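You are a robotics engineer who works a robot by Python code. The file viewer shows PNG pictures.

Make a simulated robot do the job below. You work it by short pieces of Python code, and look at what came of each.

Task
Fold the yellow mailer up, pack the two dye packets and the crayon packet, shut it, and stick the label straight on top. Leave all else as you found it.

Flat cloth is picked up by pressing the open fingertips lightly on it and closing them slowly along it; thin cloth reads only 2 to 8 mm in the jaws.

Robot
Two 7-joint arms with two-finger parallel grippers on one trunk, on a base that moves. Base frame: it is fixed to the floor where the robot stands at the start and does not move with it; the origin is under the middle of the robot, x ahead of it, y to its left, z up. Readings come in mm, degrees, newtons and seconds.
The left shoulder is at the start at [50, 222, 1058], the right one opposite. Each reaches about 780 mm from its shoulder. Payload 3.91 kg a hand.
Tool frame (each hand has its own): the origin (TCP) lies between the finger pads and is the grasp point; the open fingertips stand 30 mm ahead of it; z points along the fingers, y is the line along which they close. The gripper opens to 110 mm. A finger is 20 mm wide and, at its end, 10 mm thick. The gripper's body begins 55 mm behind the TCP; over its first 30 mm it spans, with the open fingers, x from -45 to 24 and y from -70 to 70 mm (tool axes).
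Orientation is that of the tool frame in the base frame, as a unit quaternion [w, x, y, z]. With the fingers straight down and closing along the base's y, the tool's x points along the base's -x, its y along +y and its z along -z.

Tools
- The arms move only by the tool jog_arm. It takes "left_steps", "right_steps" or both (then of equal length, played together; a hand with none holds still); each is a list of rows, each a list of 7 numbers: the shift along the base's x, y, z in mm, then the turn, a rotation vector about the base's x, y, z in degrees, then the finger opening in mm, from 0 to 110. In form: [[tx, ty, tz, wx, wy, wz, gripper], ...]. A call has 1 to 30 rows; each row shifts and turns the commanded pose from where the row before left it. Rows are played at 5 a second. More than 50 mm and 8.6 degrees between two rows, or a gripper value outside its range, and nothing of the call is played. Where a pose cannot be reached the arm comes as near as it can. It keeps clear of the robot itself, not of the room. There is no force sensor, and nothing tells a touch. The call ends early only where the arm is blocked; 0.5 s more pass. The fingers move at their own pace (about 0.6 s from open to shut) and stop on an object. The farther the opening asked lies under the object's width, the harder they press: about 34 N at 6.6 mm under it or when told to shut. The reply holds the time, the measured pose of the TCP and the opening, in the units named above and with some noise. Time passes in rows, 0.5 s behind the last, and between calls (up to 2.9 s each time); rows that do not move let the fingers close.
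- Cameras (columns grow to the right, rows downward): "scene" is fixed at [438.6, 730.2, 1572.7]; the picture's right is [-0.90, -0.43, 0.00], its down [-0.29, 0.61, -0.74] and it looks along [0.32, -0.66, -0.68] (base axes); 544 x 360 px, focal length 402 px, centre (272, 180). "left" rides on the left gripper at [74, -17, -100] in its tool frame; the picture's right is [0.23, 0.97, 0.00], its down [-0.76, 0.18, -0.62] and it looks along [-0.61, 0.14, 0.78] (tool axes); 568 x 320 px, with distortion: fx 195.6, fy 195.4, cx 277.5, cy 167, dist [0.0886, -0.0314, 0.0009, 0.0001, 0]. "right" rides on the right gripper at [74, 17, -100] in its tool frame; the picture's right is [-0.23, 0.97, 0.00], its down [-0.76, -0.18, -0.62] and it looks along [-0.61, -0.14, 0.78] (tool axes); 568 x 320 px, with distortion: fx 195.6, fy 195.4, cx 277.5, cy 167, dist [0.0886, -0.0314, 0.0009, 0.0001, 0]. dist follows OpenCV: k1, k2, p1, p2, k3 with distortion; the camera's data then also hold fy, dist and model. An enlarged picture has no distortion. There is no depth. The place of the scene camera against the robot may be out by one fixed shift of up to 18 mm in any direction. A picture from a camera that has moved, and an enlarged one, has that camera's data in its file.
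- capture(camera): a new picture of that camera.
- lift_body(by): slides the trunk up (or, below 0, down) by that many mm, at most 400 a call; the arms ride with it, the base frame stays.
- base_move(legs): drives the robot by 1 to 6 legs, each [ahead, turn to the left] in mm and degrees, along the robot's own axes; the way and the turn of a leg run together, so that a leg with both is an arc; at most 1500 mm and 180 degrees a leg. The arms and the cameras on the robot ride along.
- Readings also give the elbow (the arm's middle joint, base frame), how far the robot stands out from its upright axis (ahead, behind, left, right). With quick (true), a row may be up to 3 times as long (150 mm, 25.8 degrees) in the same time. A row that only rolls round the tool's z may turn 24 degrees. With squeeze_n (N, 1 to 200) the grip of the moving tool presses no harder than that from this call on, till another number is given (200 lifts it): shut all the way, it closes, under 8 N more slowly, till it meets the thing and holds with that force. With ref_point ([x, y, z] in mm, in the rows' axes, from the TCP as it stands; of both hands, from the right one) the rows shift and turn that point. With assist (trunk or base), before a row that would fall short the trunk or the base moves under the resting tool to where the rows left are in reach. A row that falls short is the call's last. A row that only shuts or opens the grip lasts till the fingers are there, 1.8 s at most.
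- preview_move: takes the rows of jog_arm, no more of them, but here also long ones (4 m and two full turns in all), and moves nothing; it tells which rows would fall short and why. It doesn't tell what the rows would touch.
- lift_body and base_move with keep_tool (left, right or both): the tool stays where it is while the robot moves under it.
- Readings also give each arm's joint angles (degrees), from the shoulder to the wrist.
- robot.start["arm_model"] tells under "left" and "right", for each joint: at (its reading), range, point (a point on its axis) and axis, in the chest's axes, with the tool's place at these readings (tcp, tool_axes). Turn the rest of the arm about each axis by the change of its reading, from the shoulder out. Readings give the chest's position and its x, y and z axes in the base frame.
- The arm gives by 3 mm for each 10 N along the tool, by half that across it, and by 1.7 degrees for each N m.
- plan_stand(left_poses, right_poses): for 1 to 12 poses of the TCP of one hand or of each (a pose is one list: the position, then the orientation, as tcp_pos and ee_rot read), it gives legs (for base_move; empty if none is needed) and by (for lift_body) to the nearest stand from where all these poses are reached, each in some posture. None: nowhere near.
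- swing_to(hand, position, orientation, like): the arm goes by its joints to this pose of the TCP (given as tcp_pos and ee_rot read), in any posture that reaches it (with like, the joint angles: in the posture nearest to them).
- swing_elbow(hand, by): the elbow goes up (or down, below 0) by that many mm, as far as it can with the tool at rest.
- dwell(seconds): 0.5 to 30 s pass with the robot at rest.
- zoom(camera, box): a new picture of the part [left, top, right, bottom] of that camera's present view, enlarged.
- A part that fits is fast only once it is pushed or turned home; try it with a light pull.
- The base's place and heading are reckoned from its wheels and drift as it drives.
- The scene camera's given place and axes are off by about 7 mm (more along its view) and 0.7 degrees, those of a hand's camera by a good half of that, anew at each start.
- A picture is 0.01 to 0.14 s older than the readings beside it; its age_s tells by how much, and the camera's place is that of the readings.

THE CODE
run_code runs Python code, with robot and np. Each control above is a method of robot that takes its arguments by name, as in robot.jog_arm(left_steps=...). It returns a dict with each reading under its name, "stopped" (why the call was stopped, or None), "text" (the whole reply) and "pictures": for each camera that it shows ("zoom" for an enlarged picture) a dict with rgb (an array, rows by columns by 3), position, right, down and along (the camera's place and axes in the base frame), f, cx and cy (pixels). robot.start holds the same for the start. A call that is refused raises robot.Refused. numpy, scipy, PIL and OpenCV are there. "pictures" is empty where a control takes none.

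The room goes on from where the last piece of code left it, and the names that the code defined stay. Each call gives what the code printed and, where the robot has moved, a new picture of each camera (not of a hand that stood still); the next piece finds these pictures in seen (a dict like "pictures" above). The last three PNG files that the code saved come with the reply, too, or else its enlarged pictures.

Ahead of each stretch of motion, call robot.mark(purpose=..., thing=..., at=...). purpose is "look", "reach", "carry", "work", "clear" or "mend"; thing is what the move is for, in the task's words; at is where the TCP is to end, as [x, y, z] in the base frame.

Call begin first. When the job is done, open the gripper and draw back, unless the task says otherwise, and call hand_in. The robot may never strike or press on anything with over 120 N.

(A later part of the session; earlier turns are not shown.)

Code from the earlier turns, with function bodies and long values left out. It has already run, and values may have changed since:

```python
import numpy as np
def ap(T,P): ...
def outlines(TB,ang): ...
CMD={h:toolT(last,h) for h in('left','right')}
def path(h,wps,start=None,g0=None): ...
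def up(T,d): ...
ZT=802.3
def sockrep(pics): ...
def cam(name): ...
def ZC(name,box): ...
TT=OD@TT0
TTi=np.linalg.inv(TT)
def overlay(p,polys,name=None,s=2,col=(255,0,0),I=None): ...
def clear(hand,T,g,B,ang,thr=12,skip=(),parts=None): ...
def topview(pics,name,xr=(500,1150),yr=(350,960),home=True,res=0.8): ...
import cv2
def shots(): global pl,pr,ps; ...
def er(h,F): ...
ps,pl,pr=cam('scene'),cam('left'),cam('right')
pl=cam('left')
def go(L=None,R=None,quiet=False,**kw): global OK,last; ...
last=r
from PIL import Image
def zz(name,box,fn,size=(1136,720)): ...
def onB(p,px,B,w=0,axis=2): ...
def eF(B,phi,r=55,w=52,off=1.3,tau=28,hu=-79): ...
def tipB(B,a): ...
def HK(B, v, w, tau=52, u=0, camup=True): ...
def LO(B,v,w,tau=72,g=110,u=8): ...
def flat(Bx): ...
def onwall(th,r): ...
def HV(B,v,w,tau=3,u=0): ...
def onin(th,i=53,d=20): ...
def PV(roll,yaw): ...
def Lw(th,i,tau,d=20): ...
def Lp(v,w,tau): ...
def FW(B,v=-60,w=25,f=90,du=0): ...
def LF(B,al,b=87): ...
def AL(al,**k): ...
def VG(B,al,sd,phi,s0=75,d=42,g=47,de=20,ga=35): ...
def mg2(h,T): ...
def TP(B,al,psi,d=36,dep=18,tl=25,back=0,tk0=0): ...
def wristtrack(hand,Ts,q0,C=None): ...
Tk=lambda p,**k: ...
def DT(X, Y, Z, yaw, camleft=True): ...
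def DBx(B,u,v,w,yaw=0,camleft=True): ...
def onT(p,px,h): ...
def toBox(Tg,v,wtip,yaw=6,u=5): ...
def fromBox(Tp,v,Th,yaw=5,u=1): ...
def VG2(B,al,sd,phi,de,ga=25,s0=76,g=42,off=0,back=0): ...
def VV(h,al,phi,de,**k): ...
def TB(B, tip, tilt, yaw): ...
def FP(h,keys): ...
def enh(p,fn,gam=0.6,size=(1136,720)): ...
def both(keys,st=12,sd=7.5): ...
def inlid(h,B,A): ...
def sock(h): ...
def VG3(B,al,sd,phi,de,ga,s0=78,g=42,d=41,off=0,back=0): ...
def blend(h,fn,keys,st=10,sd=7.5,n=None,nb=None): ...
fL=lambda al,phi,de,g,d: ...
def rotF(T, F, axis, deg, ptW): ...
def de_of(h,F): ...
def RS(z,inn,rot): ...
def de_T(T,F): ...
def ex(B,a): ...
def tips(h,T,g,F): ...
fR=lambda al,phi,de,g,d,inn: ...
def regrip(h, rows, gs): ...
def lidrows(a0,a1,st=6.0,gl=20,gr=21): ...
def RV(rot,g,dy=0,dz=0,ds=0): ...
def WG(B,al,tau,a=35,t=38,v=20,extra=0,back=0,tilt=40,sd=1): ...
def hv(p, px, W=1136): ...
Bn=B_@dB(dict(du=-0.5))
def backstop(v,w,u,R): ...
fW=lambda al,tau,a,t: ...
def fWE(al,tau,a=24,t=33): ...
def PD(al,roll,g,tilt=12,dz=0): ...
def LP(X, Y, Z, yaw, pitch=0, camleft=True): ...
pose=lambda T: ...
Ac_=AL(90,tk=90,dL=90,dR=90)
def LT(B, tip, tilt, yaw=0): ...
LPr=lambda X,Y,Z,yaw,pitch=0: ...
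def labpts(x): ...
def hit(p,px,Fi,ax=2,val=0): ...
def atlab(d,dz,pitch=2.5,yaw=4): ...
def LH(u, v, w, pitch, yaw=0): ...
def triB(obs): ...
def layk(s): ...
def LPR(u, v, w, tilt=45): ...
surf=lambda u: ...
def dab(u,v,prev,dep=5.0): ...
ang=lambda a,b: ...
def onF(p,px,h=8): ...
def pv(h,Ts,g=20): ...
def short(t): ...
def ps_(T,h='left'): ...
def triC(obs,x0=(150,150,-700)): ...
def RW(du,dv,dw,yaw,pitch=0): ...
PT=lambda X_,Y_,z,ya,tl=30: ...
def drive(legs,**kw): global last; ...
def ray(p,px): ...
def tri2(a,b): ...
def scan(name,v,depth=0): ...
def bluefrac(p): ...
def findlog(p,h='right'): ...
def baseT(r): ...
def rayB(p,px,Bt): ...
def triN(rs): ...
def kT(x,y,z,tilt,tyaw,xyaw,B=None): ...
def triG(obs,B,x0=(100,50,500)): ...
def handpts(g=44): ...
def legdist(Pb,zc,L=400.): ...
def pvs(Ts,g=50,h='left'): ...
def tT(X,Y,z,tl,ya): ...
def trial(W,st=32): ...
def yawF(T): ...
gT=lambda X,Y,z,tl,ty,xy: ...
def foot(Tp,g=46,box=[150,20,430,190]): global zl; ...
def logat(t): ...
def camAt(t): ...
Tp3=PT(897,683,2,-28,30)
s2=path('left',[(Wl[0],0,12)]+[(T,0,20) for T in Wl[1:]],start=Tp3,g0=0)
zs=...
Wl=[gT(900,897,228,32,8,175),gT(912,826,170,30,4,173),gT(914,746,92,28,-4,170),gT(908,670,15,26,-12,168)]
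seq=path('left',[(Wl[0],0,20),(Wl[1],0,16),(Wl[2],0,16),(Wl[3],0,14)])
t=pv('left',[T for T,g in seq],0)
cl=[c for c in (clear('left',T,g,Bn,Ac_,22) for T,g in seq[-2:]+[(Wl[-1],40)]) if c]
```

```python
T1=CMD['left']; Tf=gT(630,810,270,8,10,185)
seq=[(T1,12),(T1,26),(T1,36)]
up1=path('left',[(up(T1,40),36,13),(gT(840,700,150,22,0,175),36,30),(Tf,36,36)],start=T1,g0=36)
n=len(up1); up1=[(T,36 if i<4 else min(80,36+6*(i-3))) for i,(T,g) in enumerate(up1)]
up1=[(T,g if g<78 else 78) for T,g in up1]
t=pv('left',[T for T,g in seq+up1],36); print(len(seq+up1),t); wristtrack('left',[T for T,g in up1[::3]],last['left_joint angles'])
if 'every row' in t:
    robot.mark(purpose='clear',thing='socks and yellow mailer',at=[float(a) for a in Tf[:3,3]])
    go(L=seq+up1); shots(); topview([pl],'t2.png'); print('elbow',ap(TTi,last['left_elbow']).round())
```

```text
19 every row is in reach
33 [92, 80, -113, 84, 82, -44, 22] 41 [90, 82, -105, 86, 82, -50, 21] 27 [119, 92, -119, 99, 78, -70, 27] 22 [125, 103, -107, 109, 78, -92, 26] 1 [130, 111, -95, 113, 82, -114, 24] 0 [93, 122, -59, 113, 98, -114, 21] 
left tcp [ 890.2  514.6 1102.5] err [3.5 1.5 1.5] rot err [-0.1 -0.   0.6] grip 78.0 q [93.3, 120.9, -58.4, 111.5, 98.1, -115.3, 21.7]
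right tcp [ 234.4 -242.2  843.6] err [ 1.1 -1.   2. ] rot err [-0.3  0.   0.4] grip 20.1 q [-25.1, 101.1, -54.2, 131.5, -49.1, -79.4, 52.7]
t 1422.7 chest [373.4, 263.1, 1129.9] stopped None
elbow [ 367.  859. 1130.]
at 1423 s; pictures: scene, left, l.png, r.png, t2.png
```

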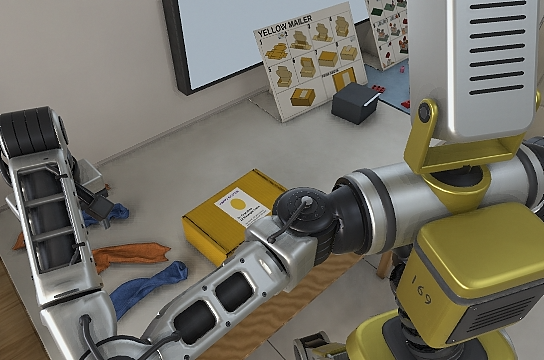

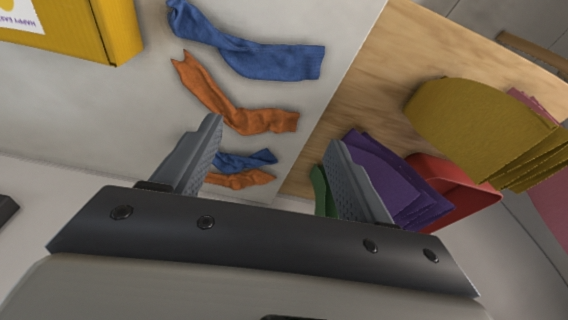

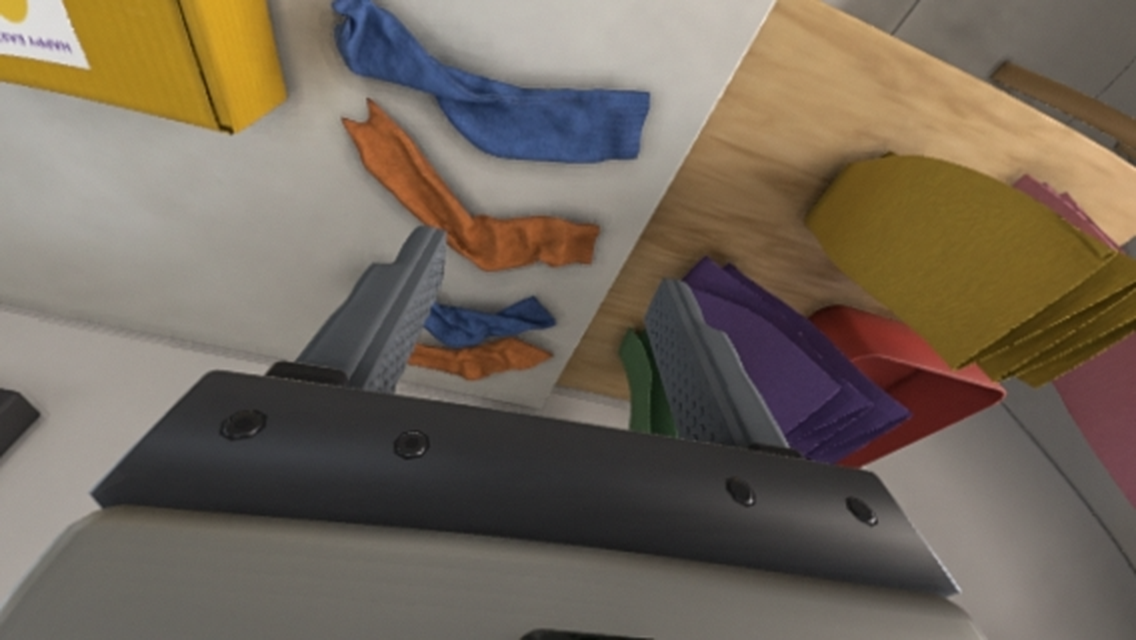

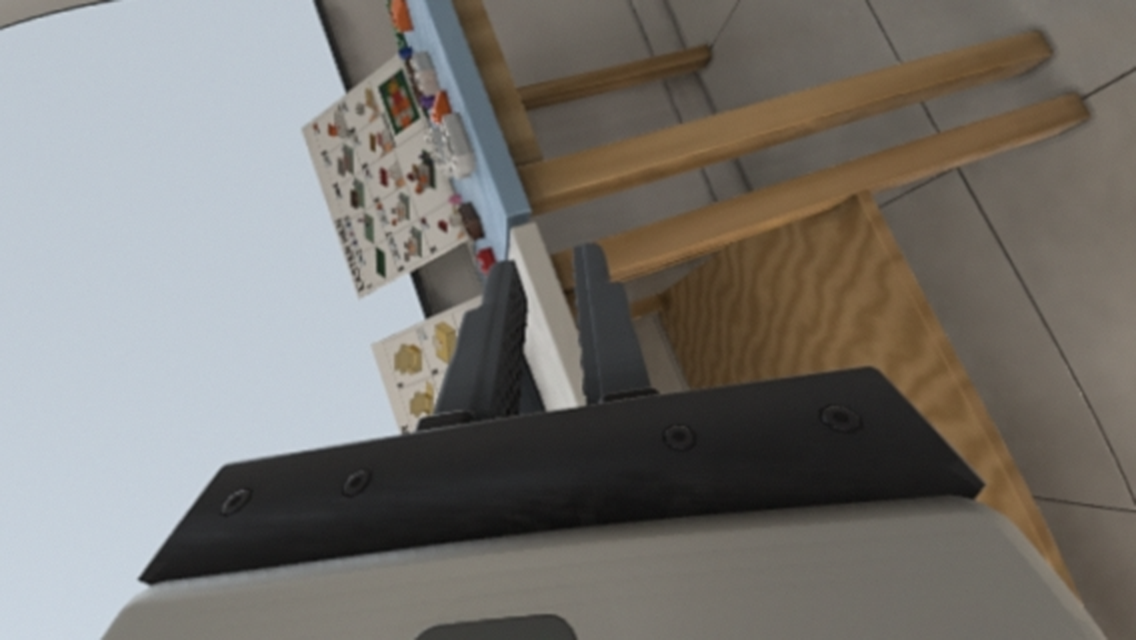

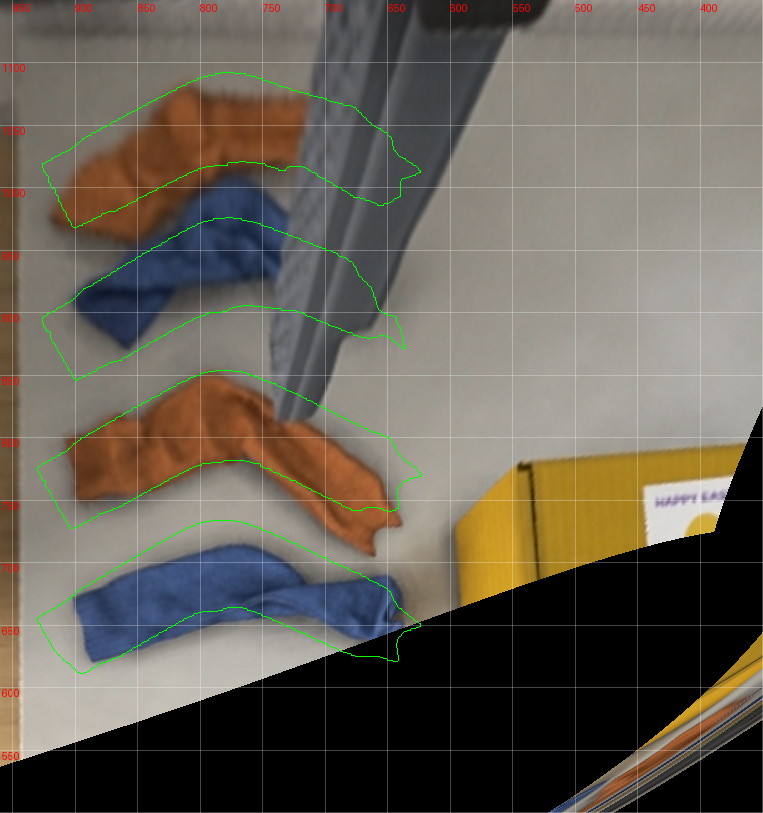

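```python
zb=ZC('scene',[170,160,310,285]); overlay(zb,[outlines(Bn,Ac_)[k] for k in outlines(Bn,Ac_) if 'lid' in k.lower()] or list(outlines(Bn,Ac_).values()),'a.png',s=2)
p0=robot.start['pictures']['scene']; ps=cam('scene')
A=np.concatenate([p0['rgb'][0:140,240:420],ps['rgb'][0:140,240:420]],1); Image.fromarray(A.astype(np.uint8)).resize((1080,420),Image.LANCZOS).save('b.png')
zs=zz('scene',[0,180,200,360],'c.png')
# sock centres from the left camera (lower parts) where seen
zl=ZC('left',[150,0,350,200]); 
for k,px in dict(S3toe=(128,211),S3toe2=(112,205),S3toe3=(118,219)).items(): print(k,onB(ps,px,TT,ZT+8).round())
try: sockrep([zl])
except Exception as e: print(e)
```

```text
S3toe [905. 658. 810.]
S3toe2 [953. 679. 810.]
S3toe3 [897. 690. 810.]
blue was [673.1 779.9] now [669.9 778.9] shift [-3.2 -1. ] 3.3 turn -0.9 area 19273 13188 Y range 638.0 900.0
orange was [792.  779.6] now [785.5 775.1] shift [-6.6 -4.6] 8.0 turn 12.6 area 19753 15857 Y range 640.0 907.0
blue was [916.5 790. ] now [942.8 808.5] shift [26.3 18.5] 32.1 turn -22.9 area 17687 10248 Y range 731.0 900.0
orange was [1034.   779.8] now [1021.5  817.6] shift [-12.5  37.7] 39.8 turn -21.5 area 19037 12757 Y range 716.0 918.0
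at 1423 s; pictures: a.png, b.png, c.png
```

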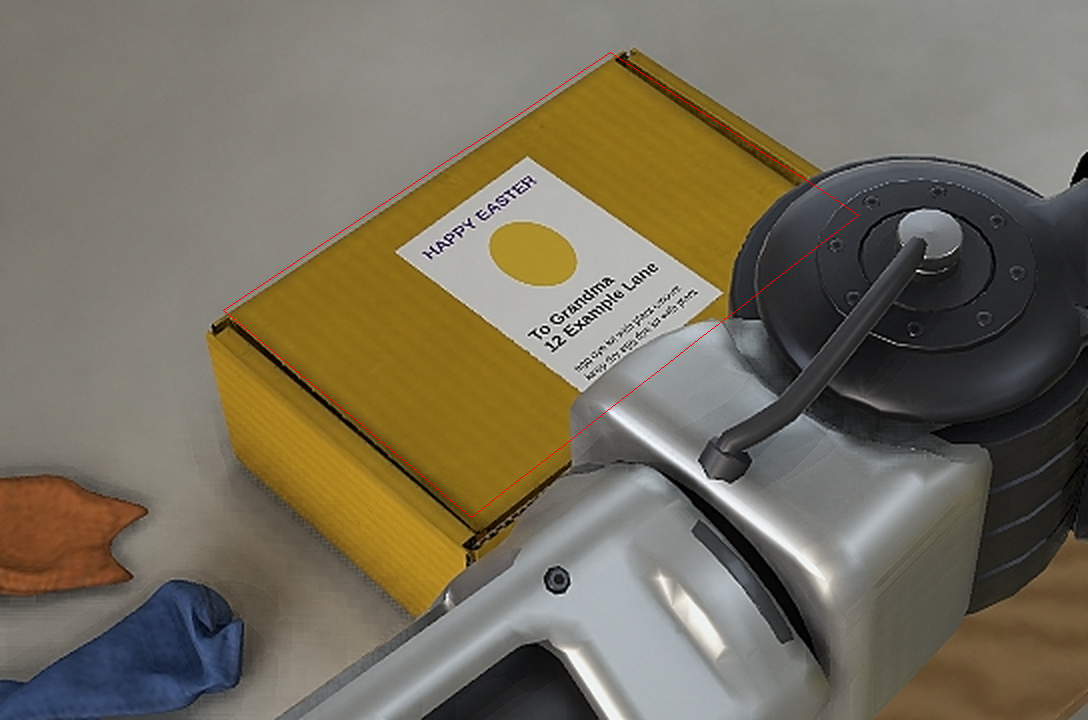

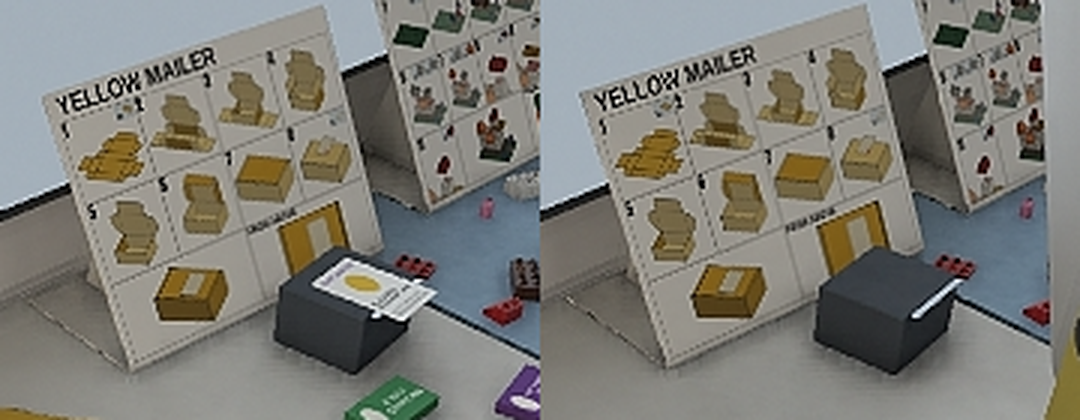

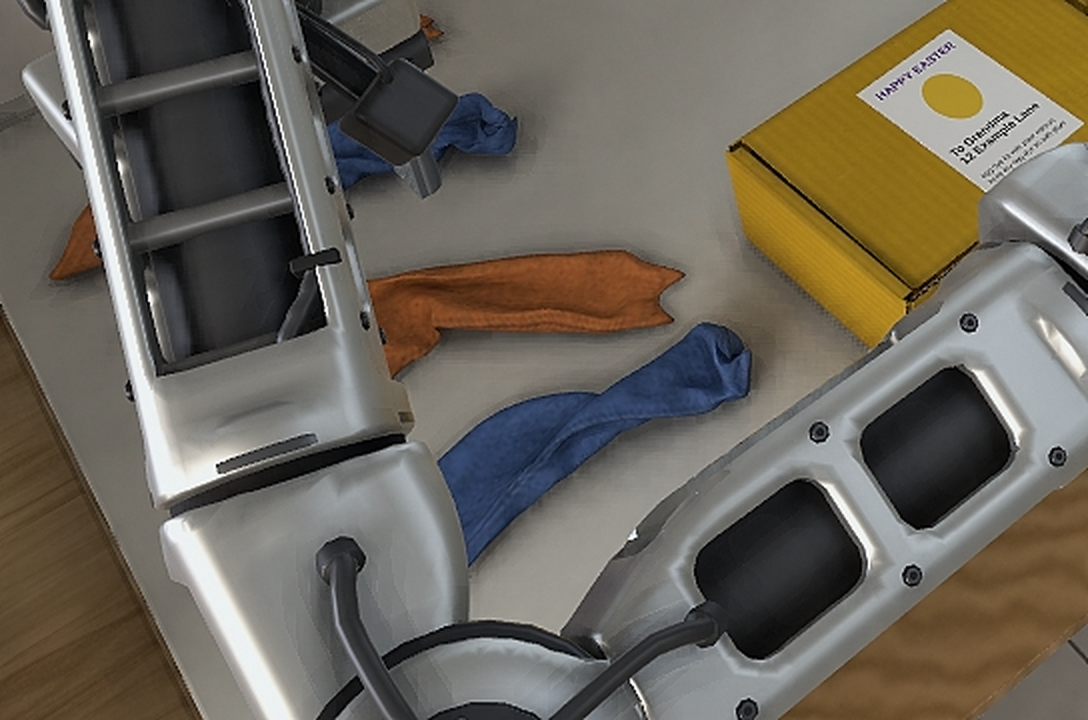

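Request:
hand_in()

```text
Handed in.
```

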